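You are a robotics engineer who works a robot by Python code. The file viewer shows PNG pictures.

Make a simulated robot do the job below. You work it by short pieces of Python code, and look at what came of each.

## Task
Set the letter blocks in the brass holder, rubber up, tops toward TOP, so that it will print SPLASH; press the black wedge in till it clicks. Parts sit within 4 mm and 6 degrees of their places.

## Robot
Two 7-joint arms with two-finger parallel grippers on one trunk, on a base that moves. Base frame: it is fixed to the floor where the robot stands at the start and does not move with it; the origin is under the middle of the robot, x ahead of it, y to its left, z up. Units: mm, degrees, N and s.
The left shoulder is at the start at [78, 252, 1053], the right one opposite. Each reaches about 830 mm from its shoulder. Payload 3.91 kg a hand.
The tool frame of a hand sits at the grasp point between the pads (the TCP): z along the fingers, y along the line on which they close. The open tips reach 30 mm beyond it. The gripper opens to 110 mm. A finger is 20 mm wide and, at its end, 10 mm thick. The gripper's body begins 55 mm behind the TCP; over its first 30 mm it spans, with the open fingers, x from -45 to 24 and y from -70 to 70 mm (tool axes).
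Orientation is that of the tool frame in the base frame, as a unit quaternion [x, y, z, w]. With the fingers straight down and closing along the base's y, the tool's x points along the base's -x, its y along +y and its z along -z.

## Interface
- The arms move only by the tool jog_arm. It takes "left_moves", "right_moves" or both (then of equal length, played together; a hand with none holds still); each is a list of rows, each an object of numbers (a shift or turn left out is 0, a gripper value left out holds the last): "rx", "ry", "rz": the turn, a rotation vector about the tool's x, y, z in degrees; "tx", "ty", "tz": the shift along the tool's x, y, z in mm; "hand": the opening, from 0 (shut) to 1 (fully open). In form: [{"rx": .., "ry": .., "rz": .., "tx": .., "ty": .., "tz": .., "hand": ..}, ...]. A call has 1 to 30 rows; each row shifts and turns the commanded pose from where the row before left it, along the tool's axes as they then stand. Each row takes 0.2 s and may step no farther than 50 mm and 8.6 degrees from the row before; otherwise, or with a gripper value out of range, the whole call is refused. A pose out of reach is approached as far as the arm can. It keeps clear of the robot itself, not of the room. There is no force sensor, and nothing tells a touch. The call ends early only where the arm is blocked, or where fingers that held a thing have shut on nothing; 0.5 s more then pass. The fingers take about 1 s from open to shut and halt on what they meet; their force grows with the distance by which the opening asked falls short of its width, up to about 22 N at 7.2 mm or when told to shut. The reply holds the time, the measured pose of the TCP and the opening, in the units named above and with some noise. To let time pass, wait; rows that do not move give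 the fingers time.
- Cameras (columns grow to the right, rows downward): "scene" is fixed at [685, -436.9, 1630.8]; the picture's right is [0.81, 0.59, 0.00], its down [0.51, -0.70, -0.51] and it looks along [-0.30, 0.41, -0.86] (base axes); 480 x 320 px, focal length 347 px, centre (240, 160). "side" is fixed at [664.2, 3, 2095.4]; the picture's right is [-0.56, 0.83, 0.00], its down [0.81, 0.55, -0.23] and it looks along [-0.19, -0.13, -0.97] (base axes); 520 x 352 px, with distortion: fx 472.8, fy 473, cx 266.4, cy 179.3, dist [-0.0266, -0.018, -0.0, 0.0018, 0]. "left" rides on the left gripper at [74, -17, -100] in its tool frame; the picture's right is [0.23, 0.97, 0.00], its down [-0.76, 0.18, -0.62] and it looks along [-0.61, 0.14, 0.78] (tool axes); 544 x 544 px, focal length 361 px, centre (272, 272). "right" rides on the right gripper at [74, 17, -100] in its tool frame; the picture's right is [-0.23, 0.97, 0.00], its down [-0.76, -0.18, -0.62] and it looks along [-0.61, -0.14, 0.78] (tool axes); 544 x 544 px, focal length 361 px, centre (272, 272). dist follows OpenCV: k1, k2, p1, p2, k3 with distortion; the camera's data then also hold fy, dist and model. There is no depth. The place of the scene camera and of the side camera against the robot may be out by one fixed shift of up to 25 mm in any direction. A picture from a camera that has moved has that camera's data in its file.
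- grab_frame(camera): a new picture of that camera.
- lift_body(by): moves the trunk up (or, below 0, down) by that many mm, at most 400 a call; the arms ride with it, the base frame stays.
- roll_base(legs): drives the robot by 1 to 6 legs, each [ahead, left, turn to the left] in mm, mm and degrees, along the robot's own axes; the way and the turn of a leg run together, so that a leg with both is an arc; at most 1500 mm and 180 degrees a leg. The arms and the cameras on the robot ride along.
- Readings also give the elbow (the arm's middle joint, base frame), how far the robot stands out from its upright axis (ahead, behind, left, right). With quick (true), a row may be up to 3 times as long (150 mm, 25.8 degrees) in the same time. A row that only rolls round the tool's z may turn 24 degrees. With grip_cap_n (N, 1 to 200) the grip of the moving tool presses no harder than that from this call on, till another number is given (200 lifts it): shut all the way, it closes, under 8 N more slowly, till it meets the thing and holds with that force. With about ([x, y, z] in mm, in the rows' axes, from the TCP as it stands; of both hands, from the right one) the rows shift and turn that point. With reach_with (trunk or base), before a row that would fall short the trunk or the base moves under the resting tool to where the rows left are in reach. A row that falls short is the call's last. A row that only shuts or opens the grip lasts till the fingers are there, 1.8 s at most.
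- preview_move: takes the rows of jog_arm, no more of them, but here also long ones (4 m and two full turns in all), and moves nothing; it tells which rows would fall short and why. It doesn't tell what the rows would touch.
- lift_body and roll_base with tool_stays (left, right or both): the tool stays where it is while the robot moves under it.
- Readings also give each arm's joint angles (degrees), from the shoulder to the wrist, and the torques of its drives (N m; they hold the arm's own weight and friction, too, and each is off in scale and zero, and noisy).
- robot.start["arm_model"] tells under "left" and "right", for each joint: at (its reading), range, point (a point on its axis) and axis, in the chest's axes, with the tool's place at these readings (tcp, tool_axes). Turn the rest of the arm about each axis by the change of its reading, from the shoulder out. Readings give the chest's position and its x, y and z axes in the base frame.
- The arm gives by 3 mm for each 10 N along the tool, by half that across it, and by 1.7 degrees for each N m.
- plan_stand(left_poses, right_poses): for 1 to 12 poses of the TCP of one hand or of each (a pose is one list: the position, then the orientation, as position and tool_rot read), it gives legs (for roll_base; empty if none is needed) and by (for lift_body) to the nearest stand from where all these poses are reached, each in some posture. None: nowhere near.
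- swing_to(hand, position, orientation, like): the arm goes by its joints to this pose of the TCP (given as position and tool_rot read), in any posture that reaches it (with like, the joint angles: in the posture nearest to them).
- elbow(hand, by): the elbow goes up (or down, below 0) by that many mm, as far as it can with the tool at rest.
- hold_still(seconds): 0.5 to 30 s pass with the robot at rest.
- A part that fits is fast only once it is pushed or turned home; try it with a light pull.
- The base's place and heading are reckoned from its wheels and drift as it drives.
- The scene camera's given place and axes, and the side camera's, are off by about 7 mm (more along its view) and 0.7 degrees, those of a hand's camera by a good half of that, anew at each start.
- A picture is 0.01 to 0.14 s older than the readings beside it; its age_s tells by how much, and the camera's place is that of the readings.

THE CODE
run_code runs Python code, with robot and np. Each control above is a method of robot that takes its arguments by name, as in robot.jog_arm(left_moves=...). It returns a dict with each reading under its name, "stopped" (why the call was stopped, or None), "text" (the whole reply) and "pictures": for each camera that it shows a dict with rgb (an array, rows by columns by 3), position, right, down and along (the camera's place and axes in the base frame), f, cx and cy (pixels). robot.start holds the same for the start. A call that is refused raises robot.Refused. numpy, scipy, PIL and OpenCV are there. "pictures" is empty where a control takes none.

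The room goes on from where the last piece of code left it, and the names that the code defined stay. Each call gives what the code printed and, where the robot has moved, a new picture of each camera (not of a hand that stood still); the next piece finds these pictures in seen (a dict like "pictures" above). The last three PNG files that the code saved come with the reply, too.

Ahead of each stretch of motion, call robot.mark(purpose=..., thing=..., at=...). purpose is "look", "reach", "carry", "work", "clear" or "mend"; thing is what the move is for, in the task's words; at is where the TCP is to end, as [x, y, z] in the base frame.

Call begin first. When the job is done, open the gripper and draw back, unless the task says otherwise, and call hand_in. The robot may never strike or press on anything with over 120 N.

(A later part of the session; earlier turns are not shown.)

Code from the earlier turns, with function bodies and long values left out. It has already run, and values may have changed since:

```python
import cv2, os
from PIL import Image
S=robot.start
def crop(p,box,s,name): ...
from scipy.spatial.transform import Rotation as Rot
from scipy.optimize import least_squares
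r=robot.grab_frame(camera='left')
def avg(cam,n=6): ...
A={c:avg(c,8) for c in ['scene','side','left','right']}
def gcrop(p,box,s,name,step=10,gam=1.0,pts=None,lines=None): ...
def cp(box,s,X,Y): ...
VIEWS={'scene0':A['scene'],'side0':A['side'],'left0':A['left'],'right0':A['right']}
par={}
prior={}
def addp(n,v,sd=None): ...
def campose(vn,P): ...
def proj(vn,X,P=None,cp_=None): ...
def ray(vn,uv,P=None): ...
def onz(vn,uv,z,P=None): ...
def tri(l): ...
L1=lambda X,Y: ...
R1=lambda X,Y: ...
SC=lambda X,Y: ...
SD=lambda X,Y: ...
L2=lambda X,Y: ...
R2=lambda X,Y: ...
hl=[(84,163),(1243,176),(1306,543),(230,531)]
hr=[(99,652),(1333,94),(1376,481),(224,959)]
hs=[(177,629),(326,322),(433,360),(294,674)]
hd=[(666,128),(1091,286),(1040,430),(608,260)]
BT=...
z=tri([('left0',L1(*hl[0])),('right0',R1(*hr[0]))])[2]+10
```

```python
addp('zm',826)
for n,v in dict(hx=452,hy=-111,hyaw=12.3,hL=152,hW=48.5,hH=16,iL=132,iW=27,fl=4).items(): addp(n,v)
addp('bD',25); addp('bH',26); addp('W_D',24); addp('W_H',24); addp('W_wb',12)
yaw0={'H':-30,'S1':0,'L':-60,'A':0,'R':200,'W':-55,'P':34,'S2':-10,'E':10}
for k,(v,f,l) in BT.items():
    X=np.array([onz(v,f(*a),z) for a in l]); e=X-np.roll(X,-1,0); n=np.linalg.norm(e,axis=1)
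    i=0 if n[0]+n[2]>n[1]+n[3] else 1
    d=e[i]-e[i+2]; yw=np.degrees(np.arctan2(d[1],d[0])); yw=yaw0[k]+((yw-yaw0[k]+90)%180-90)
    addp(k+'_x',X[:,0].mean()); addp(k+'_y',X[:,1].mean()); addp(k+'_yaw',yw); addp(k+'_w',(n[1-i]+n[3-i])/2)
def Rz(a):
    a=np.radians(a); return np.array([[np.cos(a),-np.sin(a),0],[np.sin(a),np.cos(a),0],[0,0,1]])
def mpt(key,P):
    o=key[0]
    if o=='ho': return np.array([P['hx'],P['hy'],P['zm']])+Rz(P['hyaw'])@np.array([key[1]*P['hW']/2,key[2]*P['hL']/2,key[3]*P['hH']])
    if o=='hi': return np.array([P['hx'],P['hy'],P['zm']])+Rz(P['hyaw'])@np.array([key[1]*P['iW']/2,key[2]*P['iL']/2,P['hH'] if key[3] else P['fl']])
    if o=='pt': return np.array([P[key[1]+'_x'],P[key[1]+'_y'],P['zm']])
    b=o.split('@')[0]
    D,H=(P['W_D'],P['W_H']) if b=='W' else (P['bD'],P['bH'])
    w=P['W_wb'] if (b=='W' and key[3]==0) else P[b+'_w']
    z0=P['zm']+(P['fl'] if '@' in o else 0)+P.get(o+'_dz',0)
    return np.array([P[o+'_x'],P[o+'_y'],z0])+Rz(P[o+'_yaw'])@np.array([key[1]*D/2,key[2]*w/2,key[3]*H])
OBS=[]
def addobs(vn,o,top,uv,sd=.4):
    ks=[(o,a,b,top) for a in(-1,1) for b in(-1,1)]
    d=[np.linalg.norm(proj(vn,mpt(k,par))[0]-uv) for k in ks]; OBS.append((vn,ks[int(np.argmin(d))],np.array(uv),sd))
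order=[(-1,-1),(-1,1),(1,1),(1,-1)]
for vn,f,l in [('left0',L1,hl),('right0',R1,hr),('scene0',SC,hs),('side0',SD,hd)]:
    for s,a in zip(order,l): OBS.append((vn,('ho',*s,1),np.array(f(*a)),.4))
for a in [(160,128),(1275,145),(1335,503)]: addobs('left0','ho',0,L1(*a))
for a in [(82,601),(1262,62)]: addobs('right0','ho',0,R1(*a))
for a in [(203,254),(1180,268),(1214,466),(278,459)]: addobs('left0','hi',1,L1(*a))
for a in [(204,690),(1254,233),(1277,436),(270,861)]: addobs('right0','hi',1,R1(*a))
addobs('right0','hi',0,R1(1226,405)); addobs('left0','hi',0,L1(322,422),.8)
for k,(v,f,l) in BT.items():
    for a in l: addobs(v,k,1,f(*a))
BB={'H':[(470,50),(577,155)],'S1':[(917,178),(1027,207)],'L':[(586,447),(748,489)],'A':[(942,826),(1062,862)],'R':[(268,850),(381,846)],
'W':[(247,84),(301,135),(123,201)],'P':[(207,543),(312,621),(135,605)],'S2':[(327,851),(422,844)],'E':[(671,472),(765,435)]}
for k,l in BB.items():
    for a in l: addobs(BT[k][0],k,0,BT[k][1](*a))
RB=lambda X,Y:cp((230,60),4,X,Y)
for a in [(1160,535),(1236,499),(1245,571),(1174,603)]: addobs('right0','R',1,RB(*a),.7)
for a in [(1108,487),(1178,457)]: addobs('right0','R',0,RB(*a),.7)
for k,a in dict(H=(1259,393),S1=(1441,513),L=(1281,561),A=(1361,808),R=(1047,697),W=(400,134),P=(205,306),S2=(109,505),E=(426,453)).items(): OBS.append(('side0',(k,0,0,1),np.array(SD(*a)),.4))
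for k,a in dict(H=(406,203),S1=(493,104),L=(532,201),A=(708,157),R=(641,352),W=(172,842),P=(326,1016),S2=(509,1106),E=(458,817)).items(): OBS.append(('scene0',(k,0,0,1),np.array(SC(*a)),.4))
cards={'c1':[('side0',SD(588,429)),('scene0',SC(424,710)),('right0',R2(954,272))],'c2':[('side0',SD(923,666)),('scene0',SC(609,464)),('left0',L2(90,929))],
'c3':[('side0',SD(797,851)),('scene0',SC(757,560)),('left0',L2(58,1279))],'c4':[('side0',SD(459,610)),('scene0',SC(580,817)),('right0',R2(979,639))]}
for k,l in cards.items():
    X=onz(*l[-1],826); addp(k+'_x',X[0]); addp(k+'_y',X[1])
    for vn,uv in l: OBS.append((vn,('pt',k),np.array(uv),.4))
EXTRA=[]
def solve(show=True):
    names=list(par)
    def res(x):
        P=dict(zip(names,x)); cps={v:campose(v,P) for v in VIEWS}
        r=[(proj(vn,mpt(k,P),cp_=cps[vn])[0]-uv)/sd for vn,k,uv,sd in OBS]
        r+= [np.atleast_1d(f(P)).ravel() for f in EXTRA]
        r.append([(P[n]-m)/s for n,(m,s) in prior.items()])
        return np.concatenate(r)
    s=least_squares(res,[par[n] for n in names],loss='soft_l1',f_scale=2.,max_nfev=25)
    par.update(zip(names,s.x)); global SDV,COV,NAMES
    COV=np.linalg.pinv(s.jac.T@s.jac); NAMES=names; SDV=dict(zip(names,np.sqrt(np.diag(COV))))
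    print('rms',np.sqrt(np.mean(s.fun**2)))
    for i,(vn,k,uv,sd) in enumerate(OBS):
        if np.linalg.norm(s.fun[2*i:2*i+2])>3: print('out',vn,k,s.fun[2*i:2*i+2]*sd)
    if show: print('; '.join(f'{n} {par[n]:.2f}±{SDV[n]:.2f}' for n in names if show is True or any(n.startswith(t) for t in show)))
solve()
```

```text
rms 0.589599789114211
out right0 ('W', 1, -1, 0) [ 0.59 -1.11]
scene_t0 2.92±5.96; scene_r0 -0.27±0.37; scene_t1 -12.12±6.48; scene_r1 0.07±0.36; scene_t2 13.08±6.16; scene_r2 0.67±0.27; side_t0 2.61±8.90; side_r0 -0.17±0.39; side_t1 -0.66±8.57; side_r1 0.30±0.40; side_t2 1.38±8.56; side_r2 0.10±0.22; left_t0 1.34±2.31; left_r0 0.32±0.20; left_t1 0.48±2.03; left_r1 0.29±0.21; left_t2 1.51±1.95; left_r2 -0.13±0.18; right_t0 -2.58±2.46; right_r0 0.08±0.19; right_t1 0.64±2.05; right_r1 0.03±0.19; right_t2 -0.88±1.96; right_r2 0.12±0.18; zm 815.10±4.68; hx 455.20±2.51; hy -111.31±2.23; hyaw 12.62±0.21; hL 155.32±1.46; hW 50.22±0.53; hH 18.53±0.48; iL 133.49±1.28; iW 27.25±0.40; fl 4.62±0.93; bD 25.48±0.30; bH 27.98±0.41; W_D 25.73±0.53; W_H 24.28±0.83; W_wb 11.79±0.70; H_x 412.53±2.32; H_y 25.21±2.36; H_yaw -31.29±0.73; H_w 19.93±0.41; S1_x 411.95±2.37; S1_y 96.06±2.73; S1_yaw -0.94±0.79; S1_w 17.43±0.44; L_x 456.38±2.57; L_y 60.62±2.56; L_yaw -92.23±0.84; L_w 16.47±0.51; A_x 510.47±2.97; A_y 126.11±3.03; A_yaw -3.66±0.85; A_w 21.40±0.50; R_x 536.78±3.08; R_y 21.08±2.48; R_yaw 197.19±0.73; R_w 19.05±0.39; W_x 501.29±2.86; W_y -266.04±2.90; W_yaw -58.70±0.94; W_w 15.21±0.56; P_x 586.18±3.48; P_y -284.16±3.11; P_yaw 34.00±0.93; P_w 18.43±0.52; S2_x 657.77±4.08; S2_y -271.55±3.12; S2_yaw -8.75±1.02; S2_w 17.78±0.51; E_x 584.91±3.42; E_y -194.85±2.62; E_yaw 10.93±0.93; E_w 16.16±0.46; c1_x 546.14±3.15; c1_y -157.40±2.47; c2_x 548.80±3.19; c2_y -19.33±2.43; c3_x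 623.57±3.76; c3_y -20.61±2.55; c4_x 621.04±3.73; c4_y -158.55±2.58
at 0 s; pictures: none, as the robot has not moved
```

```python
def rect(vn,o,s=10,half=16,dz=0,P=None):
    P=P or par
    c=mpt((o,0,0,1),P)+[0,0,dz]; R=Rz(P[o+'_yaw'])
    g=(np.arange(2*half*s)+.5)/s-half
    U,V=np.meshgrid(g,g)
    X=c+(-V.ravel()[:,None])*R[:,0]+(-U.ravel()[:,None])*R[:,1]
    uv=proj(vn,X,P).astype(np.float32)
    p=VIEWS[vn] if isinstance(vn,str) else vn
    return cv2.remap(p['rgb'],uv[:,0].reshape(U.shape),uv[:,1].reshape(U.shape),cv2.INTER_CUBIC)
rows=[]
ks=['S2','P','L','A','S1','H']
rows.append(np.hstack([rect(BT[k][0],k,8) for k in ks]))
rows.append(np.hstack([rect('scene0',k,8) for k in ks]))
rows.append(np.hstack([rect('side0',k,8) for k in ks]))
Image.fromarray((255*(np.vstack(rows)/255.)**.7).astype(np.uint8)).save('a.png')
gcrop(A['right'],(250,192,295,237),20,'b.png',gam=.45,step=5)
import subprocess
print(subprocess.run('fc-list | head -30; find / -name "*.ttf" -path "*font*" 2>/dev/null | head -20',shell=True,capture_output=True,text=True).stdout)
def TR(psi):
    a=np.radians(psi); x=np.array([np.cos(a),np.sin(a),0]); z=np.array([0,0,-1.]); return np.c_[x,np.cross(z,x),z]
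def pose(p,psi): return list(map(float,p))+list(map(float,Rot.from_matrix(TR(psi)).as_quat()))
zg=par['zm']+17+30
print(robot.plan_stand(left_poses=[pose([456,60,zg],-2),pose([510,126,zg],86),pose([412,96,zg],89),pose([412,96,zg],-91),pose([412,25,zg],59),pose([460,-130,zg],102.6),pose([460,-130,zg+60],102.6)],
 right_poses=[pose([658,-271,zg],81),pose([658,-271,zg],261),pose([586,-284,zg],124),pose([501,-266,zg],31),pose([468,-167,zg],102.6),pose([443,-55,zg],102.6),pose([443,-55,zg+60],102.6)]))
```

```text
{'stopped': None, 'text': 'legs: [[75.0, -150.0, 0.0], [0.0, 0.0, 15.0]]\nby: 100.0', 'legs': [[75.0, -150.0, 0.0], [0.0, 0.0, 15.0]], 'by': 100.0, 'pictures': {}}
at 0 s; pictures: scene, side, a.png, b.png
```

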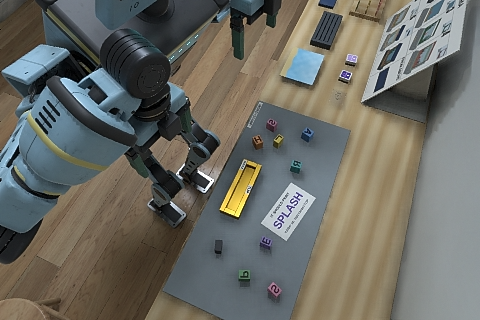

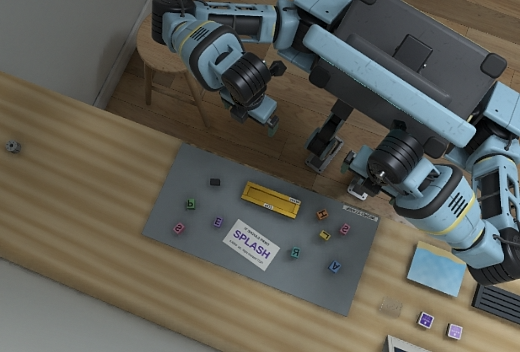

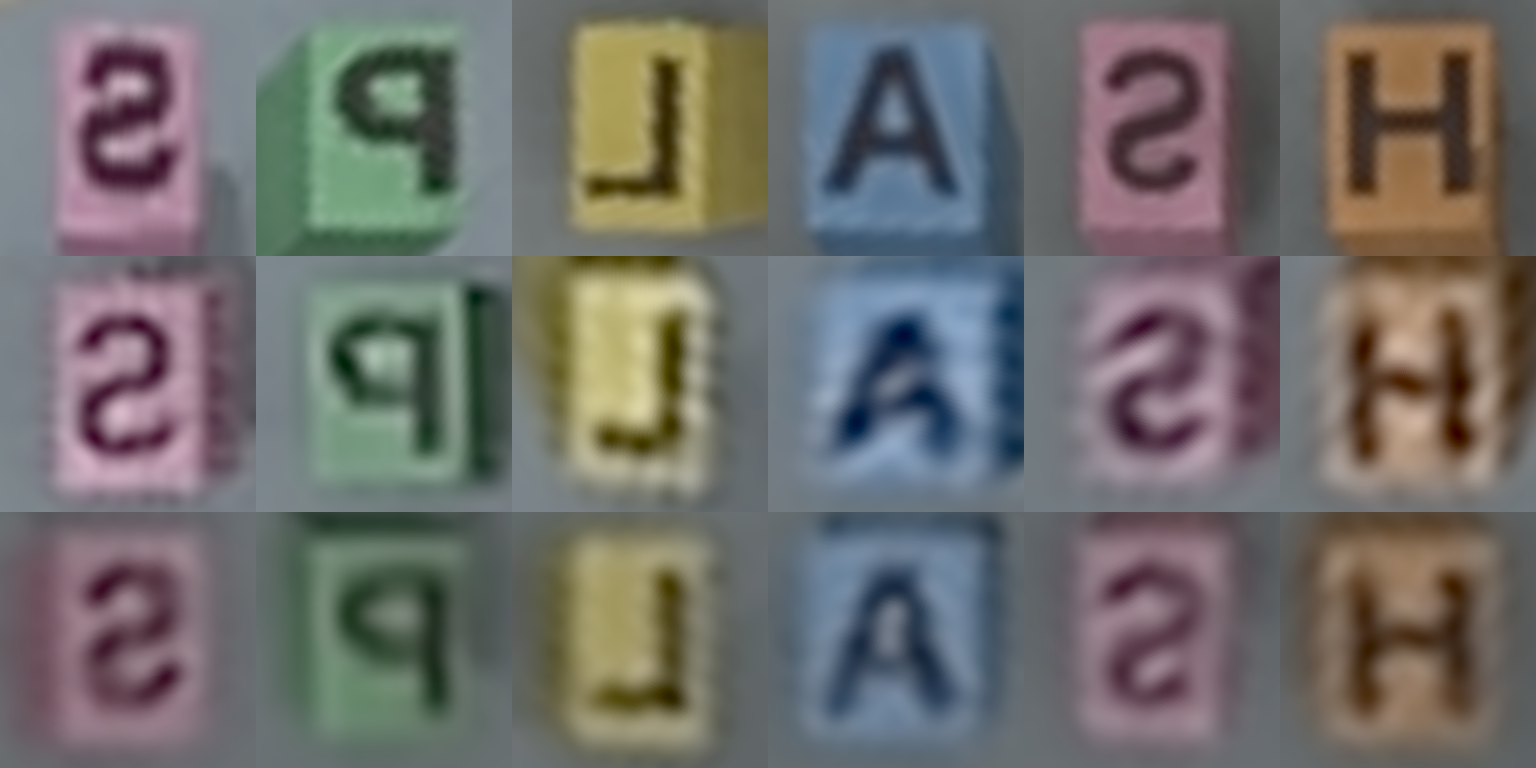

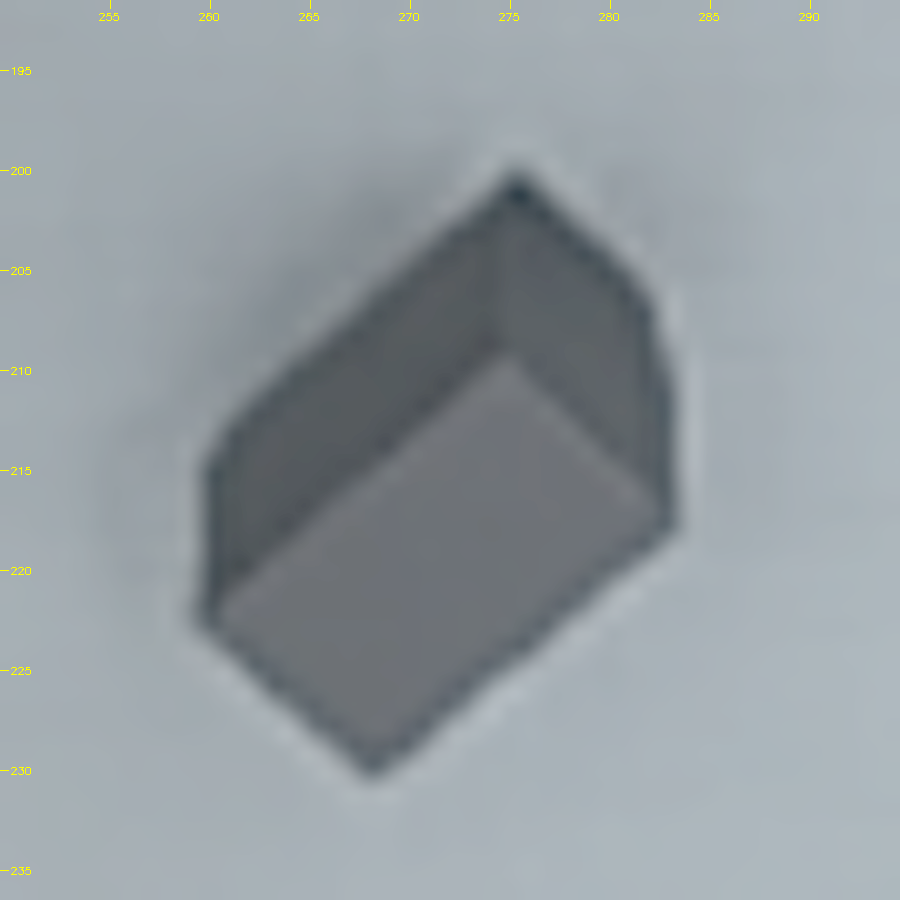

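```python
AM=S['arm_model']
def fk(h,q,chest=None):
    m=AM[h]; R=np.eye(3); t=np.zeros(3); pts=[]
    for i in range(7):
        p=np.array(m['point'][i]); pts.append(R@p+t)
        Ri=cv2.Rodrigues(np.array(m['axis'][i])*np.radians(q[i]-m['at'][i]))[0]
        t=t+R@(p-Ri@p); R=R@Ri
    cpos,cax=chest or (np.array(S['chest position']),np.array(S['chest axes']).T)
    return cpos+cax@(R@np.array(m['tcp'])+t), cax@R@np.array(m['tool_axes']).T, [cpos+cax@p for p in pts]
def ik(h,p,R,q0,chest=None,wq=.02):
    lo,hi=np.array(AM[h]['range']).T; q0=np.clip(q0,lo+.1,hi-.1)
    def f(q):
        a,b,_=fk(h,q,chest); return np.r_[a-p,300*Rot.from_matrix(b@R.T).as_rotvec(),wq*(q-q0)]
    s=least_squares(f,q0,bounds=(lo,hi)); return s.x,np.linalg.norm(s.fun[:6])
print(fk('left',S['left_joint angles'])[:2])
tests={'left':[([456,60],-2),([510,126],86),([412,96],89),([412,96],-91),([412,25],59),([460,-130],102.6),([448,-75],102.6)],
'right':[([658,-271],81),([658,-271],261),([586,-284],124),([501,-266],31),([468,-167],102.6),([443,-55],102.6),([456,60],-2),([510,126],86),([412,96],89),([412,25],59)]}
for h,l in tests.items():
    for xy,psi in l:
        for dz in (0,60):
            q,e=ik(h,np.r_[xy,zg+dz],TR(psi),np.array(S[h+'_joint angles']))
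            r=robot.plan_stand(**{h+'_poses':[pose(np.r_[xy,zg+dz],psi)]})
            print(h,xy,psi,dz,q.round(),round(e,1),r['legs'],r['by'])
```

```text
(array([ 358.58,   71.66, 1149.81]), array([[-1.,  0.,  0.],
       [ 0.,  1., -0.],
       [-0., -0., -1.]]))
left [456, 60] -2 0 [  47.  -23.  -14.  116.  -26. -115.  172.] 141.0 [] 0.0
left [456, 60] -2 60 [ 130.  -17. -147.    2.  151. -113.  172.] 236.0 [] 0.0
left [510, 126] 86 0 [121.  32. -88. 102.  89. -91. -24.] 0.0 [] 0.0
left [510, 126] 86 60 [124.  32. -82. 101.  93. -98. -24.] 0.0 [] 0.0
left [412, 96] 89 0 [120.  32. -87. 121.  89. -92.  -2.] 0.0 [] 0.0
left [412, 96] 89 60 [ 122.   31.  -78.  120.   95. -100.   -2.] 0.0 [] 0.0
left [412, 96] -91 0 [ 157.   21. -128.  121.  109.  -55.  172.] 0.0 [] 0.0
left [412, 96] -91 60 [ 153.   28. -112.  120.  111.  -72.  172.] 0.0 [] 0.0
left [412, 25] 59 0 [122.  19. -89. 113.  89. -91. -27.] 0.0 [] 0.0
left [412, 25] 59 60 [124.  19. -80. 112.  94. -99. -27.] 0.0 [] 0.0
left [460, -130] 102.6 0 [124.  -8. -92.  77.  92. -88.   8.] 0.0 [[0.0, -75.0, 0.0]] 0.0
left [460, -130] 102.6 60 [129.  -9. -87.  76.  95. -94.   7.] 0.0 [[0.0, -75.0, 0.0]] 0.0
left [448, -75] 102.6 0 [123.   2. -91.  91.  91. -89.  12.] 0.0 [] 0.0
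left [448, -75] 102.6 60 [127.   1. -85.  90.  95. -95.  11.] 0.0 [] 0.0
right [658, -271] 81 0 [123.  32. -91.  62. -89.  89. -51.] 0.0 [[0.0, 0.0, 15.0]] 0.0
right [658, -271] 81 60 [129.  31. -90.  61. -87.  95. -51.] 0.0 [[0.0, 0.0, 15.0]] 0.0
right [658, -271] 261 0 [ 155.   26. -147.  104.  -98.   42. -172.] 165.5 [[0.0, 0.0, 15.0]] 0.0
right [658, -271] 261 60 [ 162.   26. -147.  107.  -94.   44. -172.] 181.6 [[0.0, 0.0, 15.0]] 0.0
right [586, -284] 124 0 [122.  45. -89.  86. -91.  91. -83.] 0.0 [] 0.0
right [586, -284] 124 60 [127.  44. -87.  85. -87.  97. -83.] 0.0 [] 0.0
right [501, -266] 31 0 [120.  53. -86. 109. -91.  92.  24.] 0.0 [] 0.0
right [501, -266] 31 60 [128.  53. -87. 108. -85.  96.  24.] 0.0 [] 0.0
right [468, -167] 102.6 0 [120.  42. -86. 114. -92.  92. -30.] 0.0 [] 0.0
right [468, -167] 102.6 60 [128.  41. -86. 113. -84.  96. -30.] 0.0 [] 0.0
right [443, -55] 102.6 0 [121.  24. -88. 111. -91.  92. -16.] 0.0 [] 0.0
right [443, -55] 102.6 60 [130.  24. -88. 110. -82.  93. -16.] 0.0 [] 0.0
right [456, 60] -2 0 [ 170.  -23. -147.   99. -164.  -29. -153.] 100.6 [] 0.0
right [456, 60] -2 60 [ 170.  -21. -147.   90. -164.  -42. -152.] 118.9 [] 0.0
right [510, 126] 86 0 [126. -11. -95.  64. -85.  87. -11.] 0.0 [[0.0, 0.0, 15.0]] 0.0
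right [510, 126] 86 60 [133. -11. -93.  63. -79.  90. -12.] 0.0 [[0.0, 0.0, 15.0]] 0.0
right [412, 96] 89 0 [124.  -2. -92.  94. -89.  88.   6.] 0.0 [] 0.0
right [412, 96] 89 60 [135.  -2. -92.  93. -78.  87.   5.] 0.0 [] 100.0
right [412, 25] 59 0 [122.  11. -89. 106. -91.  91.  36.] 0.0 [] 0.0
right [412, 25] 59 60 [135.  11. -92. 105. -78.  87.  35.] 0.0 [] 0.0
at 0 s; pictures: scene, side
```

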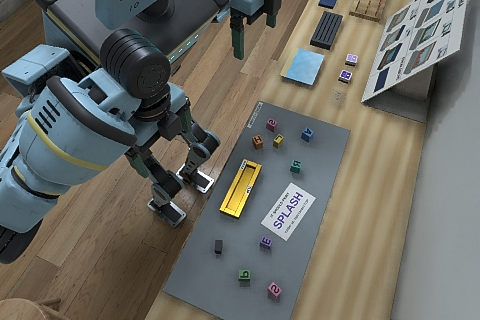

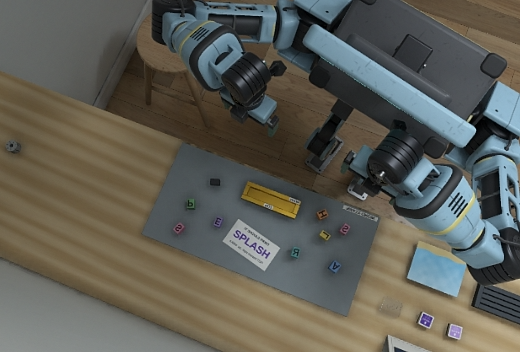

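```python
CMD={h:[np.array(S[h+'_position'],float),Rot.from_quat(S[h+'_tool_rot']).as_matrix(),180.,110.] for h in ['left','right']}
def torows(h,poses):
    p,R=CMD[h][0].copy(),CMD[h][1].copy(); rows=[]
    for q,Rn,w in poses:
        t=R.T@(q-p); rv=np.degrees(Rot.from_matrix(R.T@Rn).as_rotvec())
        d=dict(tx=t[0],ty=t[1],tz=t[2],rx=rv[0],ry=rv[1],rz=rv[2])
        if w is not None: d['hand']=np.clip(w/110,0,1)
        rows.append({k:float(v) for k,v in d.items()}); p,R=np.array(q,float),Rn
    return rows
def prev(h,wps):
    ps=[];p0,a0=CMD[h][0],CMD[h][2]
    for p,a in wps:
        n=int(abs(a-a0)//90)+1
        for i in range(1,n+1): ps.append((p0+(np.array(p)-p0)*i/n,TR(a0+(a-a0)*i/n),None))
        p0,a0=np.array(p,float),a
    print(h,len(ps),robot.preview_move(**{h+'_moves':torows(h,ps)})['text'])
prev('right',[([658,-271,zg+60],81),([658,-271,zg],81),([658,-271,zg+50],81),([468,-167,zg+50],102.6),([468,-167,zg],102.6),([468,-167,zg+50],102.6),([586,-284,zg+50],124),([586,-284,zg],124),([464,-148,zg+50],102.6),([464,-148,zg],102.6)])
prev('right',[([658,-271,zg+60],-99),([658,-271,zg],-99),([658,-271,zg+50],-99),([468,-167,zg+50],102.6),([468,-167,zg],102.6)])
prev('left',[([456,60,zg+60],-2),([456,60,zg],-2),([456,60,zg+50],-2),([460,-130,zg+50],102.6),([460,-130,zg],102.6)])
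prev('left',[([412,96,zg+60],-91),([412,96,zg],-91),([412,96,zg+50],-91),([452,-92,zg+50],102.6),([452,-92,zg],102.6)])
# card S as reference
par_c=dict(par); 
def rectw(vn,c,yaw,hw,hh,s):
    R=Rz(yaw); gu=(np.arange(int(2*hw*s))+.5)/s-hw; gv=(np.arange(int(2*hh*s))+.5)/s-hh
    U,V=np.meshgrid(gu,gv); X=np.array(c)+(-V.ravel()[:,None])*R[:,0]+(-U.ravel()[:,None])*R[:,1]
    uv=proj(vn,X).astype(np.float32); p=VIEWS[vn] if isinstance(vn,str) else vn
    return cv2.remap(p['rgb'],uv[:,0].reshape(U.shape),uv[:,1].reshape(U.shape),cv2.INTER_CUBIC)
ims=[]
for vn,k in [('left0','S1'),('right0','S2'),('scene0','S2'),('side0','S2')]:
    im=rect(vn,k,10,dz=1.0); ims.append(np.vstack([im,im[::-1,::-1]]))
Image.fromarray(np.hstack(ims)).save('a.png')
```

```text
right 11 every row is in reach
right 10 every row is in reach
left 8 every row is in reach
left 10 left hand would fall short: row 4, 5, 6, 7 (row 4: joint 7 at its end (1 is at the shoulder); short by 7.0 mm and 8.0 degrees; another posture of the arm reaches the last pose; with reach_with the robot looks for a place from which the rows are in reach)
at 0 s; pictures: scene, side, a.png
```

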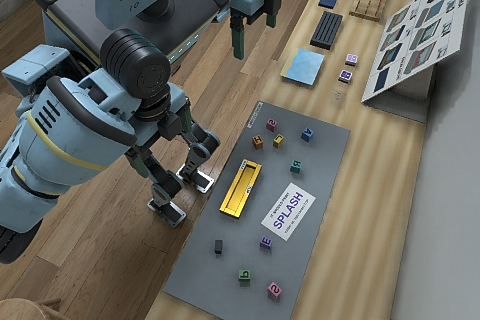

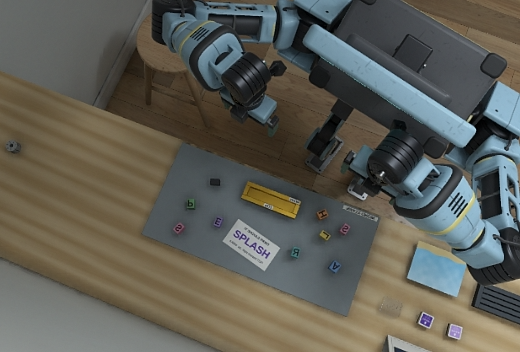

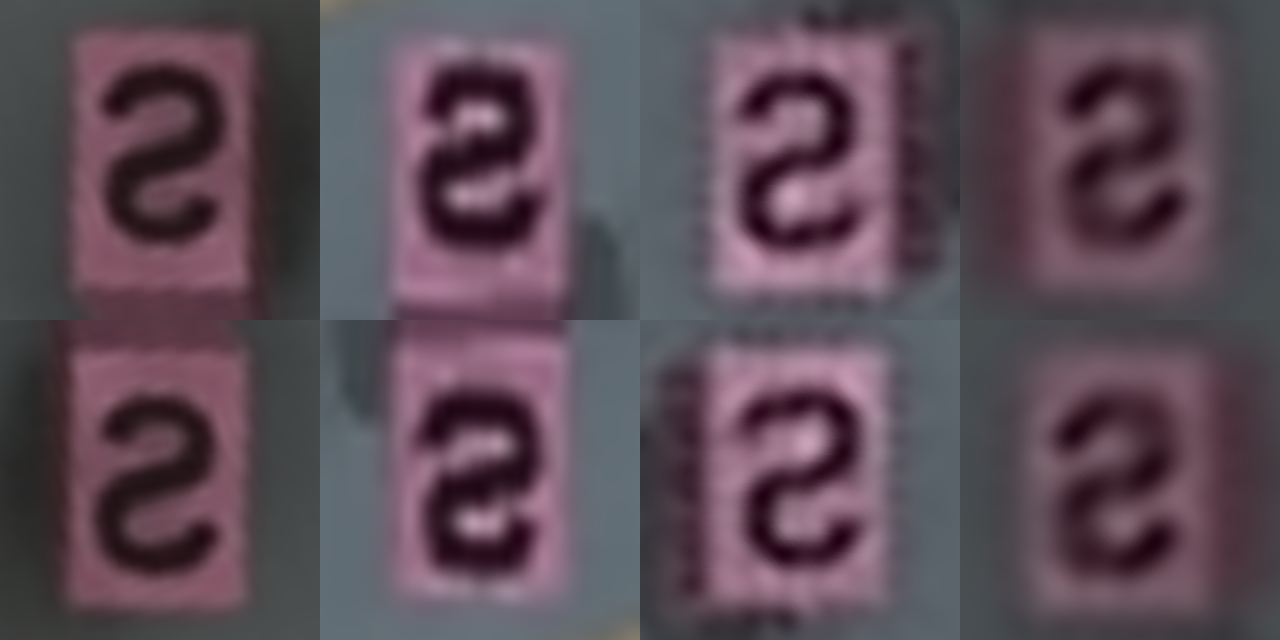

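```python
for h in ['left','right']:
    v=VIEWS[h+'0']; v['tcp']=np.array(S[h+'_position']); v['R']=Rot.from_quat(S[h+'_tool_rot']).as_matrix(); v['w']=S[h+'_gripper_width']
    print(v['R'].T@(v['position']-v['tcp']), (v['R'].T@v['Rn']).T.round(4).tolist())
def fingerlines(vn):
    v=VIEWS[vn]; ls=[]
    for s in(-1,1):
        y=s*v['w']/2
        pts=np.array([[-10,y,0],[-10,y,30],[10,y,30],[10,y,0],[10,y+s*10,30],[-10,y+s*10,30]])
        uv=proj(vn,v['tcp']+pts@v['R'].T)
        ls+=[(uv[a],uv[b]) for a,b in[(0,1),(1,2),(2,3),(2,4),(4,5),(5,1)]]
    return ls
ims=[]
for h,bs in [('left',[(50,150,170,290),(350,210,470,350)]),('right',[(75,215,195,355),(385,150,505,290)])]:
    r=[]
    for b in bs:
        gcrop(A[h],b,6,'t.png',gam=.5,lines=fingerlines(h+'0')); r.append(np.array(Image.open('t.png')))
    Image.fromarray(np.hstack(r)).save(h+'.png')
os.remove('t.png')
```

```text
[  74.03  -17.35 -101.5 ] [[0.2246, 0.9744, 0.0001], [-0.7606, 0.1754, -0.625], [-0.6091, 0.1404, 0.7806]]
[  73.    17.3 -100.5] [[-0.2272, 0.9739, 0.0023], [-0.7624, -0.1763, -0.6226], [-0.6059, -0.1432, 0.7825]]
at 0 s; pictures: left.png, right.png
```

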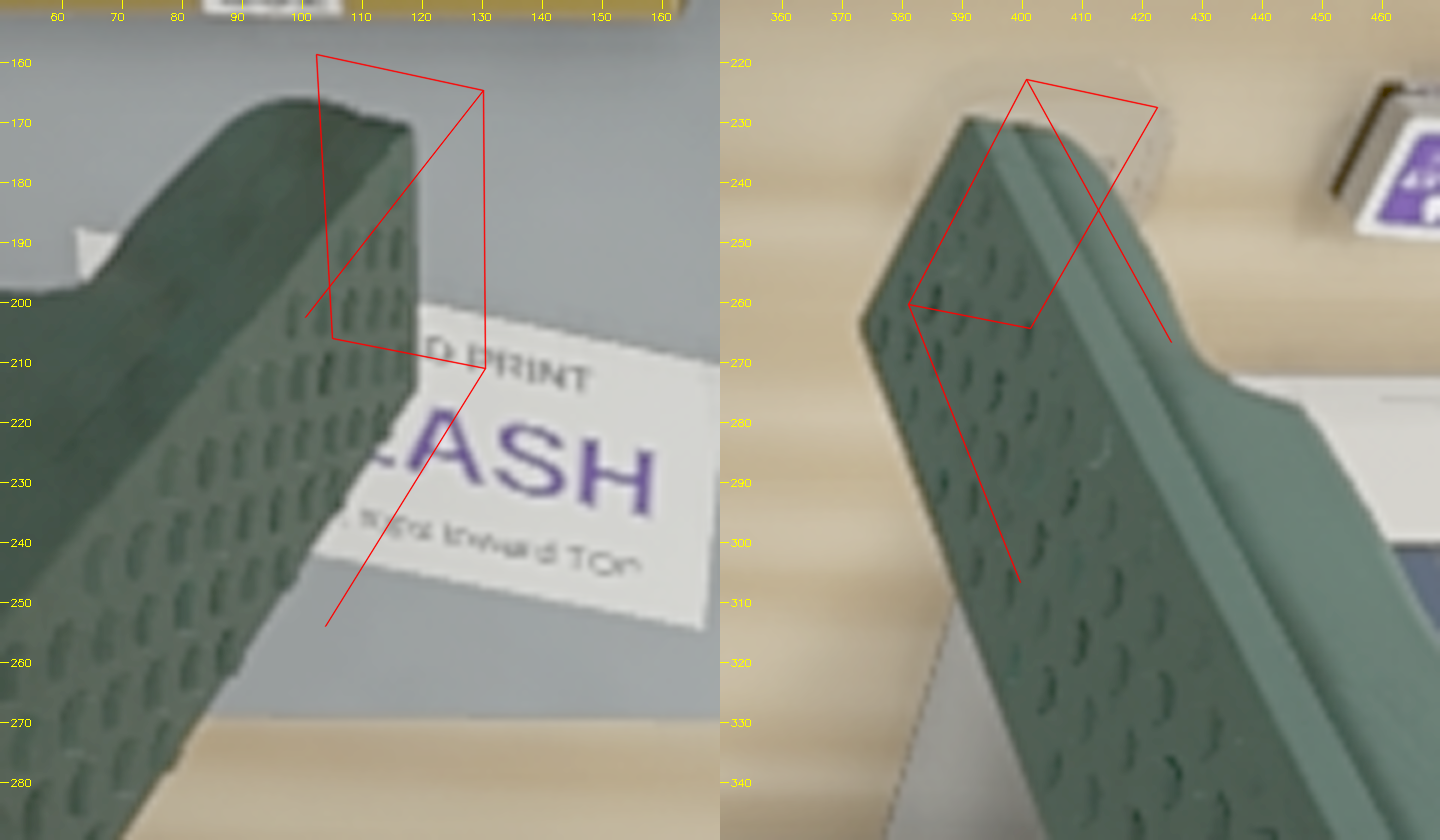

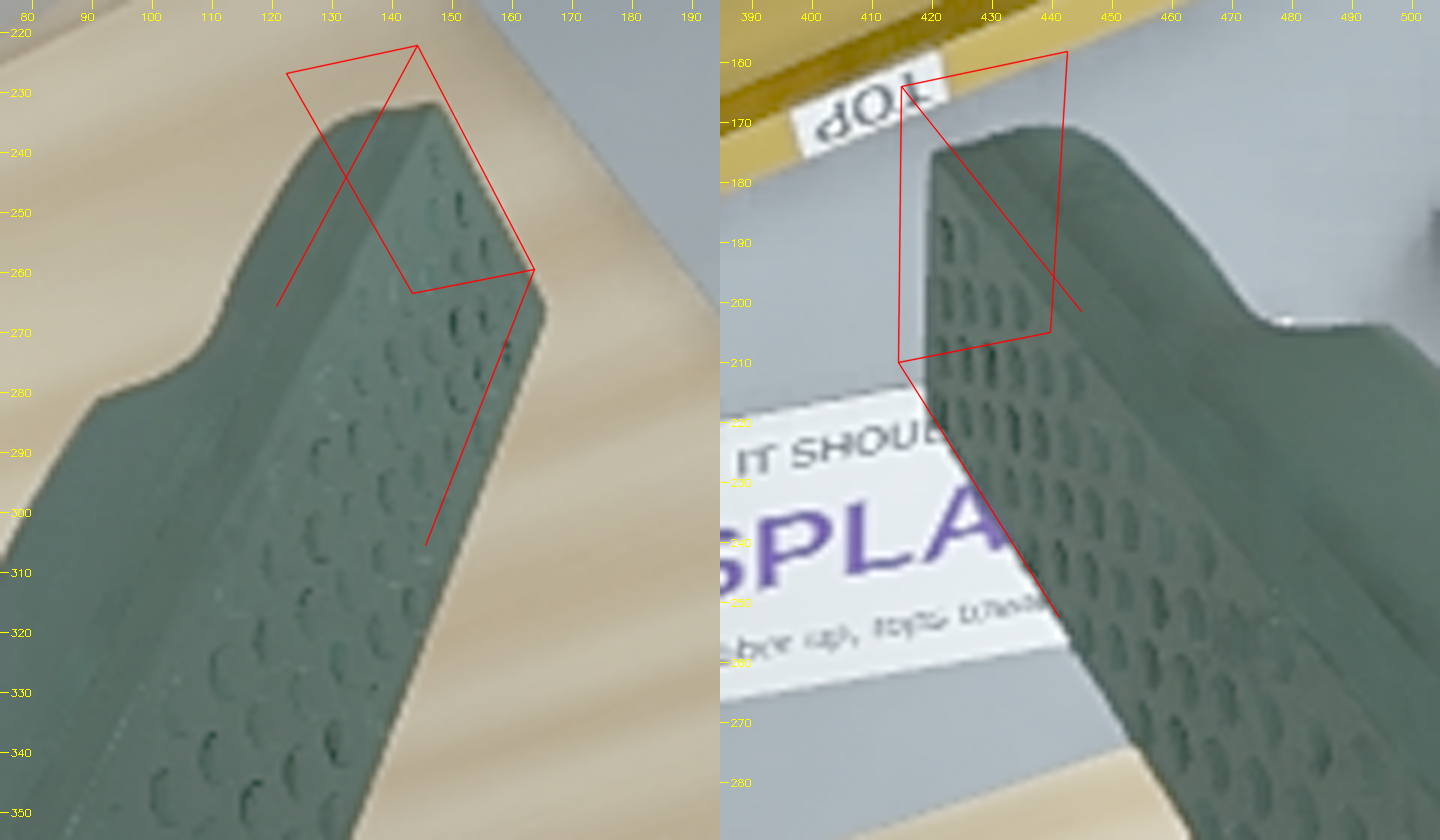

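```python
def nominal(h):
    s=1 if h=='right' else -1
    R=Rot.from_matrix(np.array([[-s*.2266,.974,0],[-.7612,-s*.1771,-.6238],[-.6076,-s*.1414,.7816]]).T).as_matrix()
    return np.array([74.,s*17.2,-100.3]),R
for h in ['left','right']:
    t,R=nominal(h); VIEWS[h+'T']=dict(cam=h,position=t,Rn=R,f=361.1,cx=272.,cy=272.)
    for i in range(3):
        prior[f'{h}_t{i}']=(0,3.); prior[f'{h}_r{i}']=(0,.35)
        addp(f'{h}0_dt{i}',0,.5); addp(f'{h}0_dr{i}',0,.1)
addp('fw',9,1.); addp('fz',29.8,.5); addp('fy',0,.3)
_m=mpt
def mpt(key,P):
    if key[0]=='f': return np.array([key[1]*P['fw'],key[2]*(key[3]/2+P['fy']),P['fz']])
    return _m(key,P)
for vn,l in {'leftT':[(1,-1,118.4,170.25),(-1,-1,119.25,214.25),(1,1,390.75,228.75),(-1,1,372.75,263.75)],'rightT':[(1,-1,147.75,231.4),(-1,-1,165.9,266.6),(1,1,419.75,174.75),(-1,1,418.6,216.75)]}.items():
    for a,b,u,v in l: OBS.append((vn,('f',a,b,110.),np.array([u,v]),.5))
solve()
```

```text
rms 0.577058711527539
out right0 ('W', 1, -1, 0) [ 0.56 -1.12]
scene_t0 2.70±5.75; scene_r0 -0.27±0.37; scene_t1 -10.05±6.05; scene_r1 0.15±0.35; scene_t2 7.16±4.25; scene_r2 0.59±0.22; side_t0 2.71±8.94; side_r0 -0.23±0.38; side_t1 -0.03±8.62; side_r1 0.33±0.39; side_t2 -10.74±5.51; side_r2 0.06±0.16; left_t0 4.66±0.54; left_r0 0.42±0.20; left_t1 -0.13±0.62; left_r1 0.46±0.18; left_t2 0.76±0.86; left_r2 -0.10±0.09; right_t0 -4.69±0.56; right_r0 0.11±0.20; right_t1 -2.10±0.61; right_r1 0.21±0.18; right_t2 0.36±0.86; right_r2 0.13±0.10; zm 806.89±2.76; hx 455.63±1.43; hy -110.03±0.72; hyaw 12.67±0.13; hL 157.77±0.80; hW 51.03±0.37; hH 18.88±0.47; iL 135.59±0.72; iW 27.69±0.35; fl 4.77±0.93; bD 25.92±0.23; bH 28.45±0.35; W_D 26.08±0.51; W_H 24.66±0.81; W_wb 11.94±0.70; H_x 412.14±1.27; H_y 28.68±0.82; H_yaw -31.19±0.70; H_w 20.29±0.39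; S1_x 411.48±1.28; S1_y 100.81±1.12; S1_yaw -0.90±0.77; S1_w 17.77±0.43; L_x 456.71±1.47; L_y 64.80±0.99; L_yaw -92.18±0.82; L_w 16.79±0.49; A_x 511.64±1.78; A_y 131.54±1.37; A_yaw -3.65±0.83; A_w 21.79±0.47; R_x 538.44±1.86; R_y 24.72±0.93; R_yaw 197.22±0.71; R_w 19.37±0.36; W_x 502.52±1.74; W_y -267.00±1.28; W_yaw -58.67±0.92; W_w 15.43±0.55; P_x 588.62±2.23; P_y -285.21±1.48; P_yaw 33.98±0.92; P_w 18.67±0.51; S2_x 661.24±2.69; S2_y -272.31±1.50; S2_yaw -8.75±1.00; S2_w 18.03±0.49; E_x 587.34±2.16; E_y -194.63±1.04; E_yaw 10.96±0.91; E_w 16.40±0.45; c1_x 548.00±1.97; c1_y -156.62±0.98; c2_x 550.60±1.98; c2_y -16.32±0.97; c3_x 626.50±2.39; c3_y -17.49±1.06; c4_x 624.02±2.40; c4_y -157.67±1.09; left0_dt0 0.08±0.48; left0_dr0 0.03±0.10; left0_dt1 -0.00±0.50; left0_dr1 0.01±0.10; left0_dt2 -0.16±0.49; left0_dr2 -0.01±0.09; right0_dt0 -0.07±0.48; right0_dr0 0.00±0.09; right0_dt1 -0.02±0.50; right0_dr1 0.02±0.10; right0_dt2 0.15±0.49; right0_dr2 0.00±0.09; fw 9.41±0.10; fz 29.75±0.49; fy 0.01±0.28
at 0 s; pictures: none, as the robot has not moved
```

```python
from scipy.interpolate import BSpline
LOG=[]
def run(h,poses,psi=None,other=None,**kw):
    a={h+'_moves':torows(h,poses)}
    if other: a[other[0]+'_moves']=torows(other[0],other[1])
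    r=robot.jog_arm(**a,**kw)
    for hh,ps,ang in [(h,poses,psi)]+([other] if other else []):
        CMD[hh][0]=np.array(ps[-1][0],float); CMD[hh][1]=ps[-1][1]
        if ang is not None: CMD[hh][2]=ang
        ws=[p[2] for p in ps if p[2] is not None]
        if ws: CMD[hh][3]=ws[-1]
        e=np.degrees(Rot.from_matrix(Rot.from_quat(r[hh+'_tool_rot']).as_matrix()@CMD[hh][1].T).as_rotvec())
        print(hh,'t',r['time'],'stop',r['stopped'],'pos',r[hh+'_position'],'err',np.array(r[hh+'_position'])-CMD[hh][0],'rot',e,'w',r[hh+'_gripper_width'],'q',r[hh+'_joint angles'],'tq',r[hh+'_joint torques'],'base',r['robot x, y, heading'])
    LOG.append(r); return r
def curve(h,ctrl,psi=None,w=None,n=None,vmax=42,turn=(0,1),wwin=(0,.8),start=None,nmin=2):
    p0,a0,w0=start or (CMD[h][0],CMD[h][2],CMD[h][3])
    psi=a0 if psi is None else psi
    C=np.array([p0]+[np.array(c,float) for c in ctrl]); k=min(2,len(C)-1)
    kn=np.r_[[0]*k,np.linspace(0,1,len(C)-k+1),[1]*k]; X=BSpline(kn,C,k)(np.linspace(0,1,600))
    s=np.r_[0,np.cumsum(np.linalg.norm(np.diff(X,axis=0),axis=1))]; Ltot=max(s[-1],1e-6); s=s/Ltot if s[-1]>1e-6 else np.linspace(0,1,600)
    ang=a0+(psi-a0)*np.clip((s-turn[0])/(turn[1]-turn[0]),0,1)
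    cost=np.r_[0,np.cumsum(np.maximum(np.diff(s)*Ltot/vmax,np.abs(np.diff(ang))/8.3))]
    T=cost[-1]; n=n or max(nmin,int(np.ceil(T+1.6)))
    wt=np.ones(n); 
    if n>=4: wt[0]=.5; wt[-1]=.3; wt[-2]=.7
    elif n>=2: wt[-1]=.5
    c=np.cumsum(wt)/wt.sum()*T; out=[]
    for ci in c:
        si=np.interp(ci,cost,s)
        out.append((np.array([np.interp(si,s,X[:,j]) for j in range(3)]),TR(np.interp(si,s,ang)),None if w is None else w0+(w-w0)*np.clip((si-wwin[0])/(wwin[1]-wwin[0]),0,1)))
    return out
def snap(h,name,n=6):
    v=avg(h,n); r=LOG[-1]
    v['tcp']=np.array(r[h+'_position']); v['R']=Rot.from_quat(r[h+'_tool_rot']).as_matrix(); v['w']=r[h+'_gripper_width']
    v['cmd']=(CMD[h][0].copy(),CMD[h][1].copy())
    VIEWS[name]=v; campose(name,par)
    t,Rn=nominal(h); Rt=v['Rn']@Rn.T; v['tcp2']=v['position']-Rt@t; v['R2']=Rt
    print(name,'tcp by cam - cmd',v['tcp2']-CMD[h][0],np.degrees(Rot.from_matrix(Rt@CMD[h][1].T).as_rotvec()))
    for i in range(3): addp(f'{name}_dt{i}',0,.4); addp(f'{name}_dr{i}',0,.1)
    return v
tgt=[par['S2_x'],par['S2_y'],897]
robot.mark(purpose='reach',thing='letter block S',at=[float(par['S2_x']),float(par['S2_y']),854.])
r=run('right',curve('right',[[tgt[0]-40,tgt[1]+5,1000],tgt],81.25,46),81.25)
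print(r['text']); print(r['pictures'].keys())
v=snap('right','r1')
def boxlines(vn,o):
    ls=[]
    for t in (0,1):
        uv=proj(vn,np.array([mpt((o,*s,t),par) for s in order])); ls+=[(uv[i],uv[(i+1)%4]) for i in range(4)]
    return ls
gcrop(v,(170,130,390,330),5,'a.png',gam=.7,lines=boxlines('r1','S2'))
```

```text
right t 3.3 stop None pos [659.9, -272.9, 895.9] err [-1.34 -0.59 -1.1 ] rot [0.25 0.06 0.15] w 46.4 q [128.0, 30.9, -94.2, 60.3, -85.2, 90.9, -52.1] tq [20.09, -0.86, 5.78, -1.57, 0.1, 0.08, 0.15] base [1.1, -0.8, -0.2]
time: 3.3
left_position: [358.0, 72.6, 1149.4]
left_tool_rot: [-0.001, 1.0, 0.0, 0.0]
left_gripper_width: 109.6
left_joint angles: [147.3, 21.1, -64.7, 104.8, 123.8, -114.1, 96.4]
left_joint torques: [13.61, -1.01, 5.45, -3.04, 0.02, -0.14, 0.03]
left_elbow: [364.3, 347.1, 1199.7]
right_position: [659.9, -272.9, 895.9]
right_tool_rot: [0.758, 0.652, 0.001, -0.002]
right_gripper_width: 46.4
right_joint angles: [128.0, 30.9, -94.2, 60.3, -85.2, 90.9, -52.1]
right_joint torques: [20.09, -0.86, 5.78, -1.57, 0.1, 0.08, 0.15]
right_elbow: [379.1, -394.7, 1079.2]
right joints allow a turn about the tool's z of: [220.0, -120.0]
trunk travel left (down, up): [-316.0, 199.0]
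robot x, y, heading: [1.1, -0.8, -0.2]
stands out: [719.0, 313.0, 416.0, 465.0]
chest position: [60.9, 1.0, 1064.4]
chest axes: [[0.8414, 0.0, -0.5404], [0.0, 1.0, 0.0], [0.5404, 0.0, 0.8414]]
dict_keys([])
r1 tcp by cam - cmd [-2.78 -1.13 -0.26] [ 0.18 -0.08  0.06]
at 3 s; pictures: scene, right, side, a.png
```

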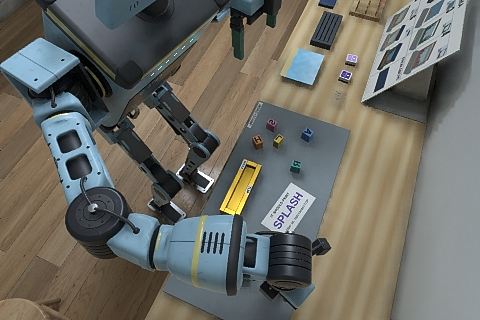

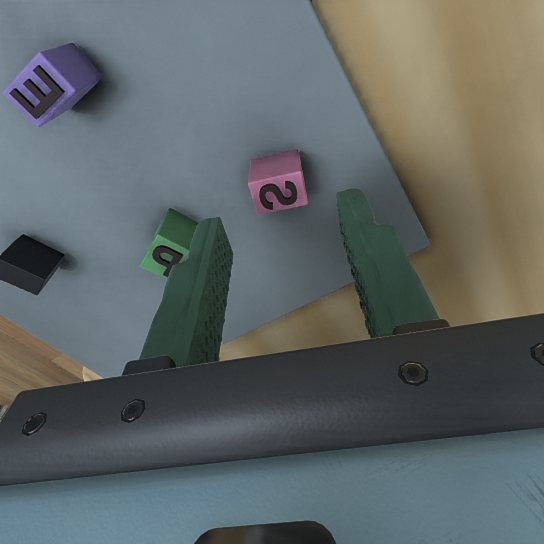

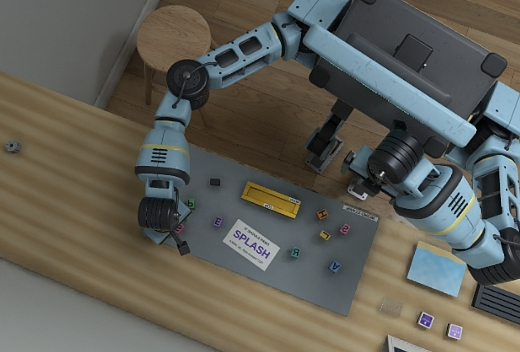

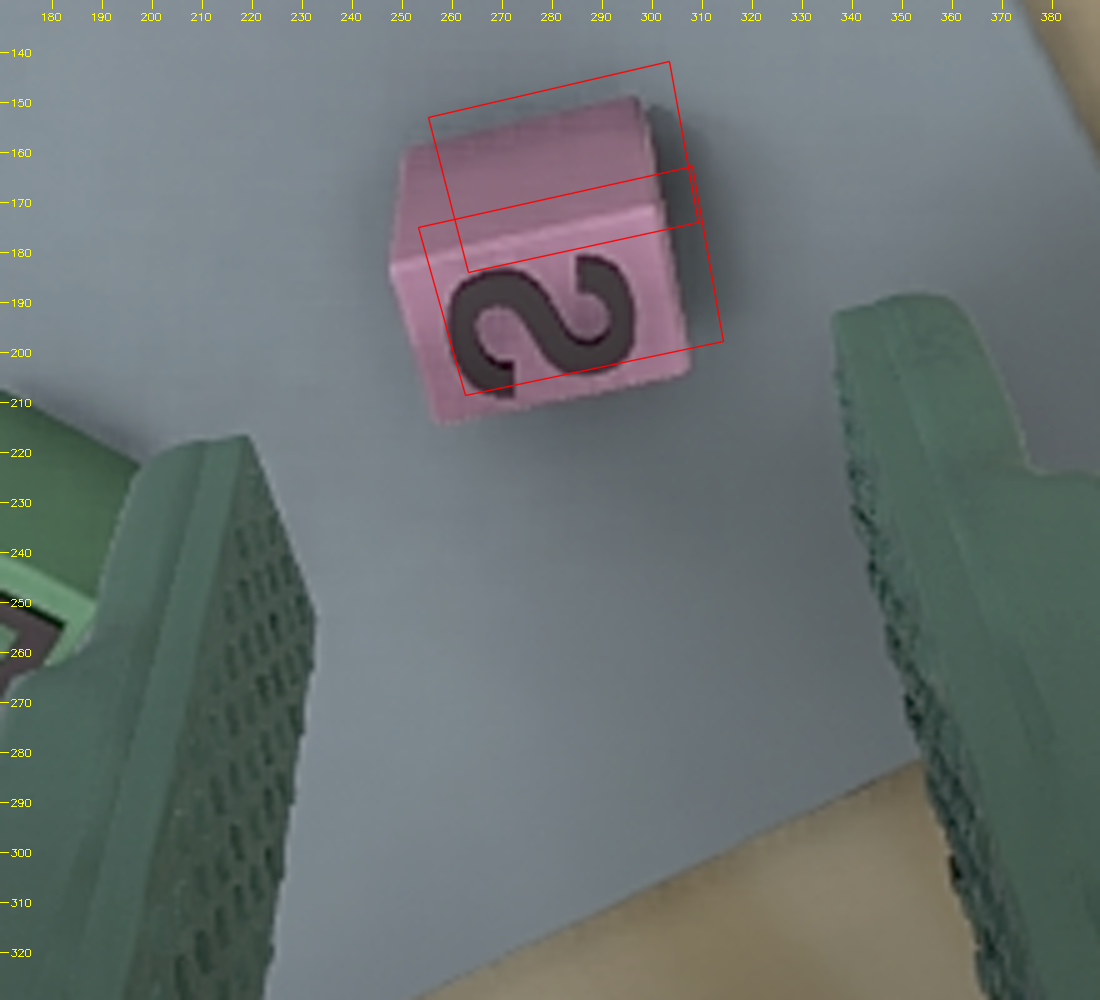

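```python
gcrop(v,(0,30,120,140),8,'a.png',gam=.7)
gcrop(v,(0,195,200,305),7,'b.png',gam=.5)
gcrop(v,(235,140,325,225),12,'c.png',gam=.8)
print(fk('right',r['right_joint angles'])[0], fk('right',S['right_joint angles'])[0])
```

```text
[ 660.78 -272.81  896.16] [ 365.55 -231.52 1107.46]
at 3 s; pictures: a.png, b.png, c.png
```

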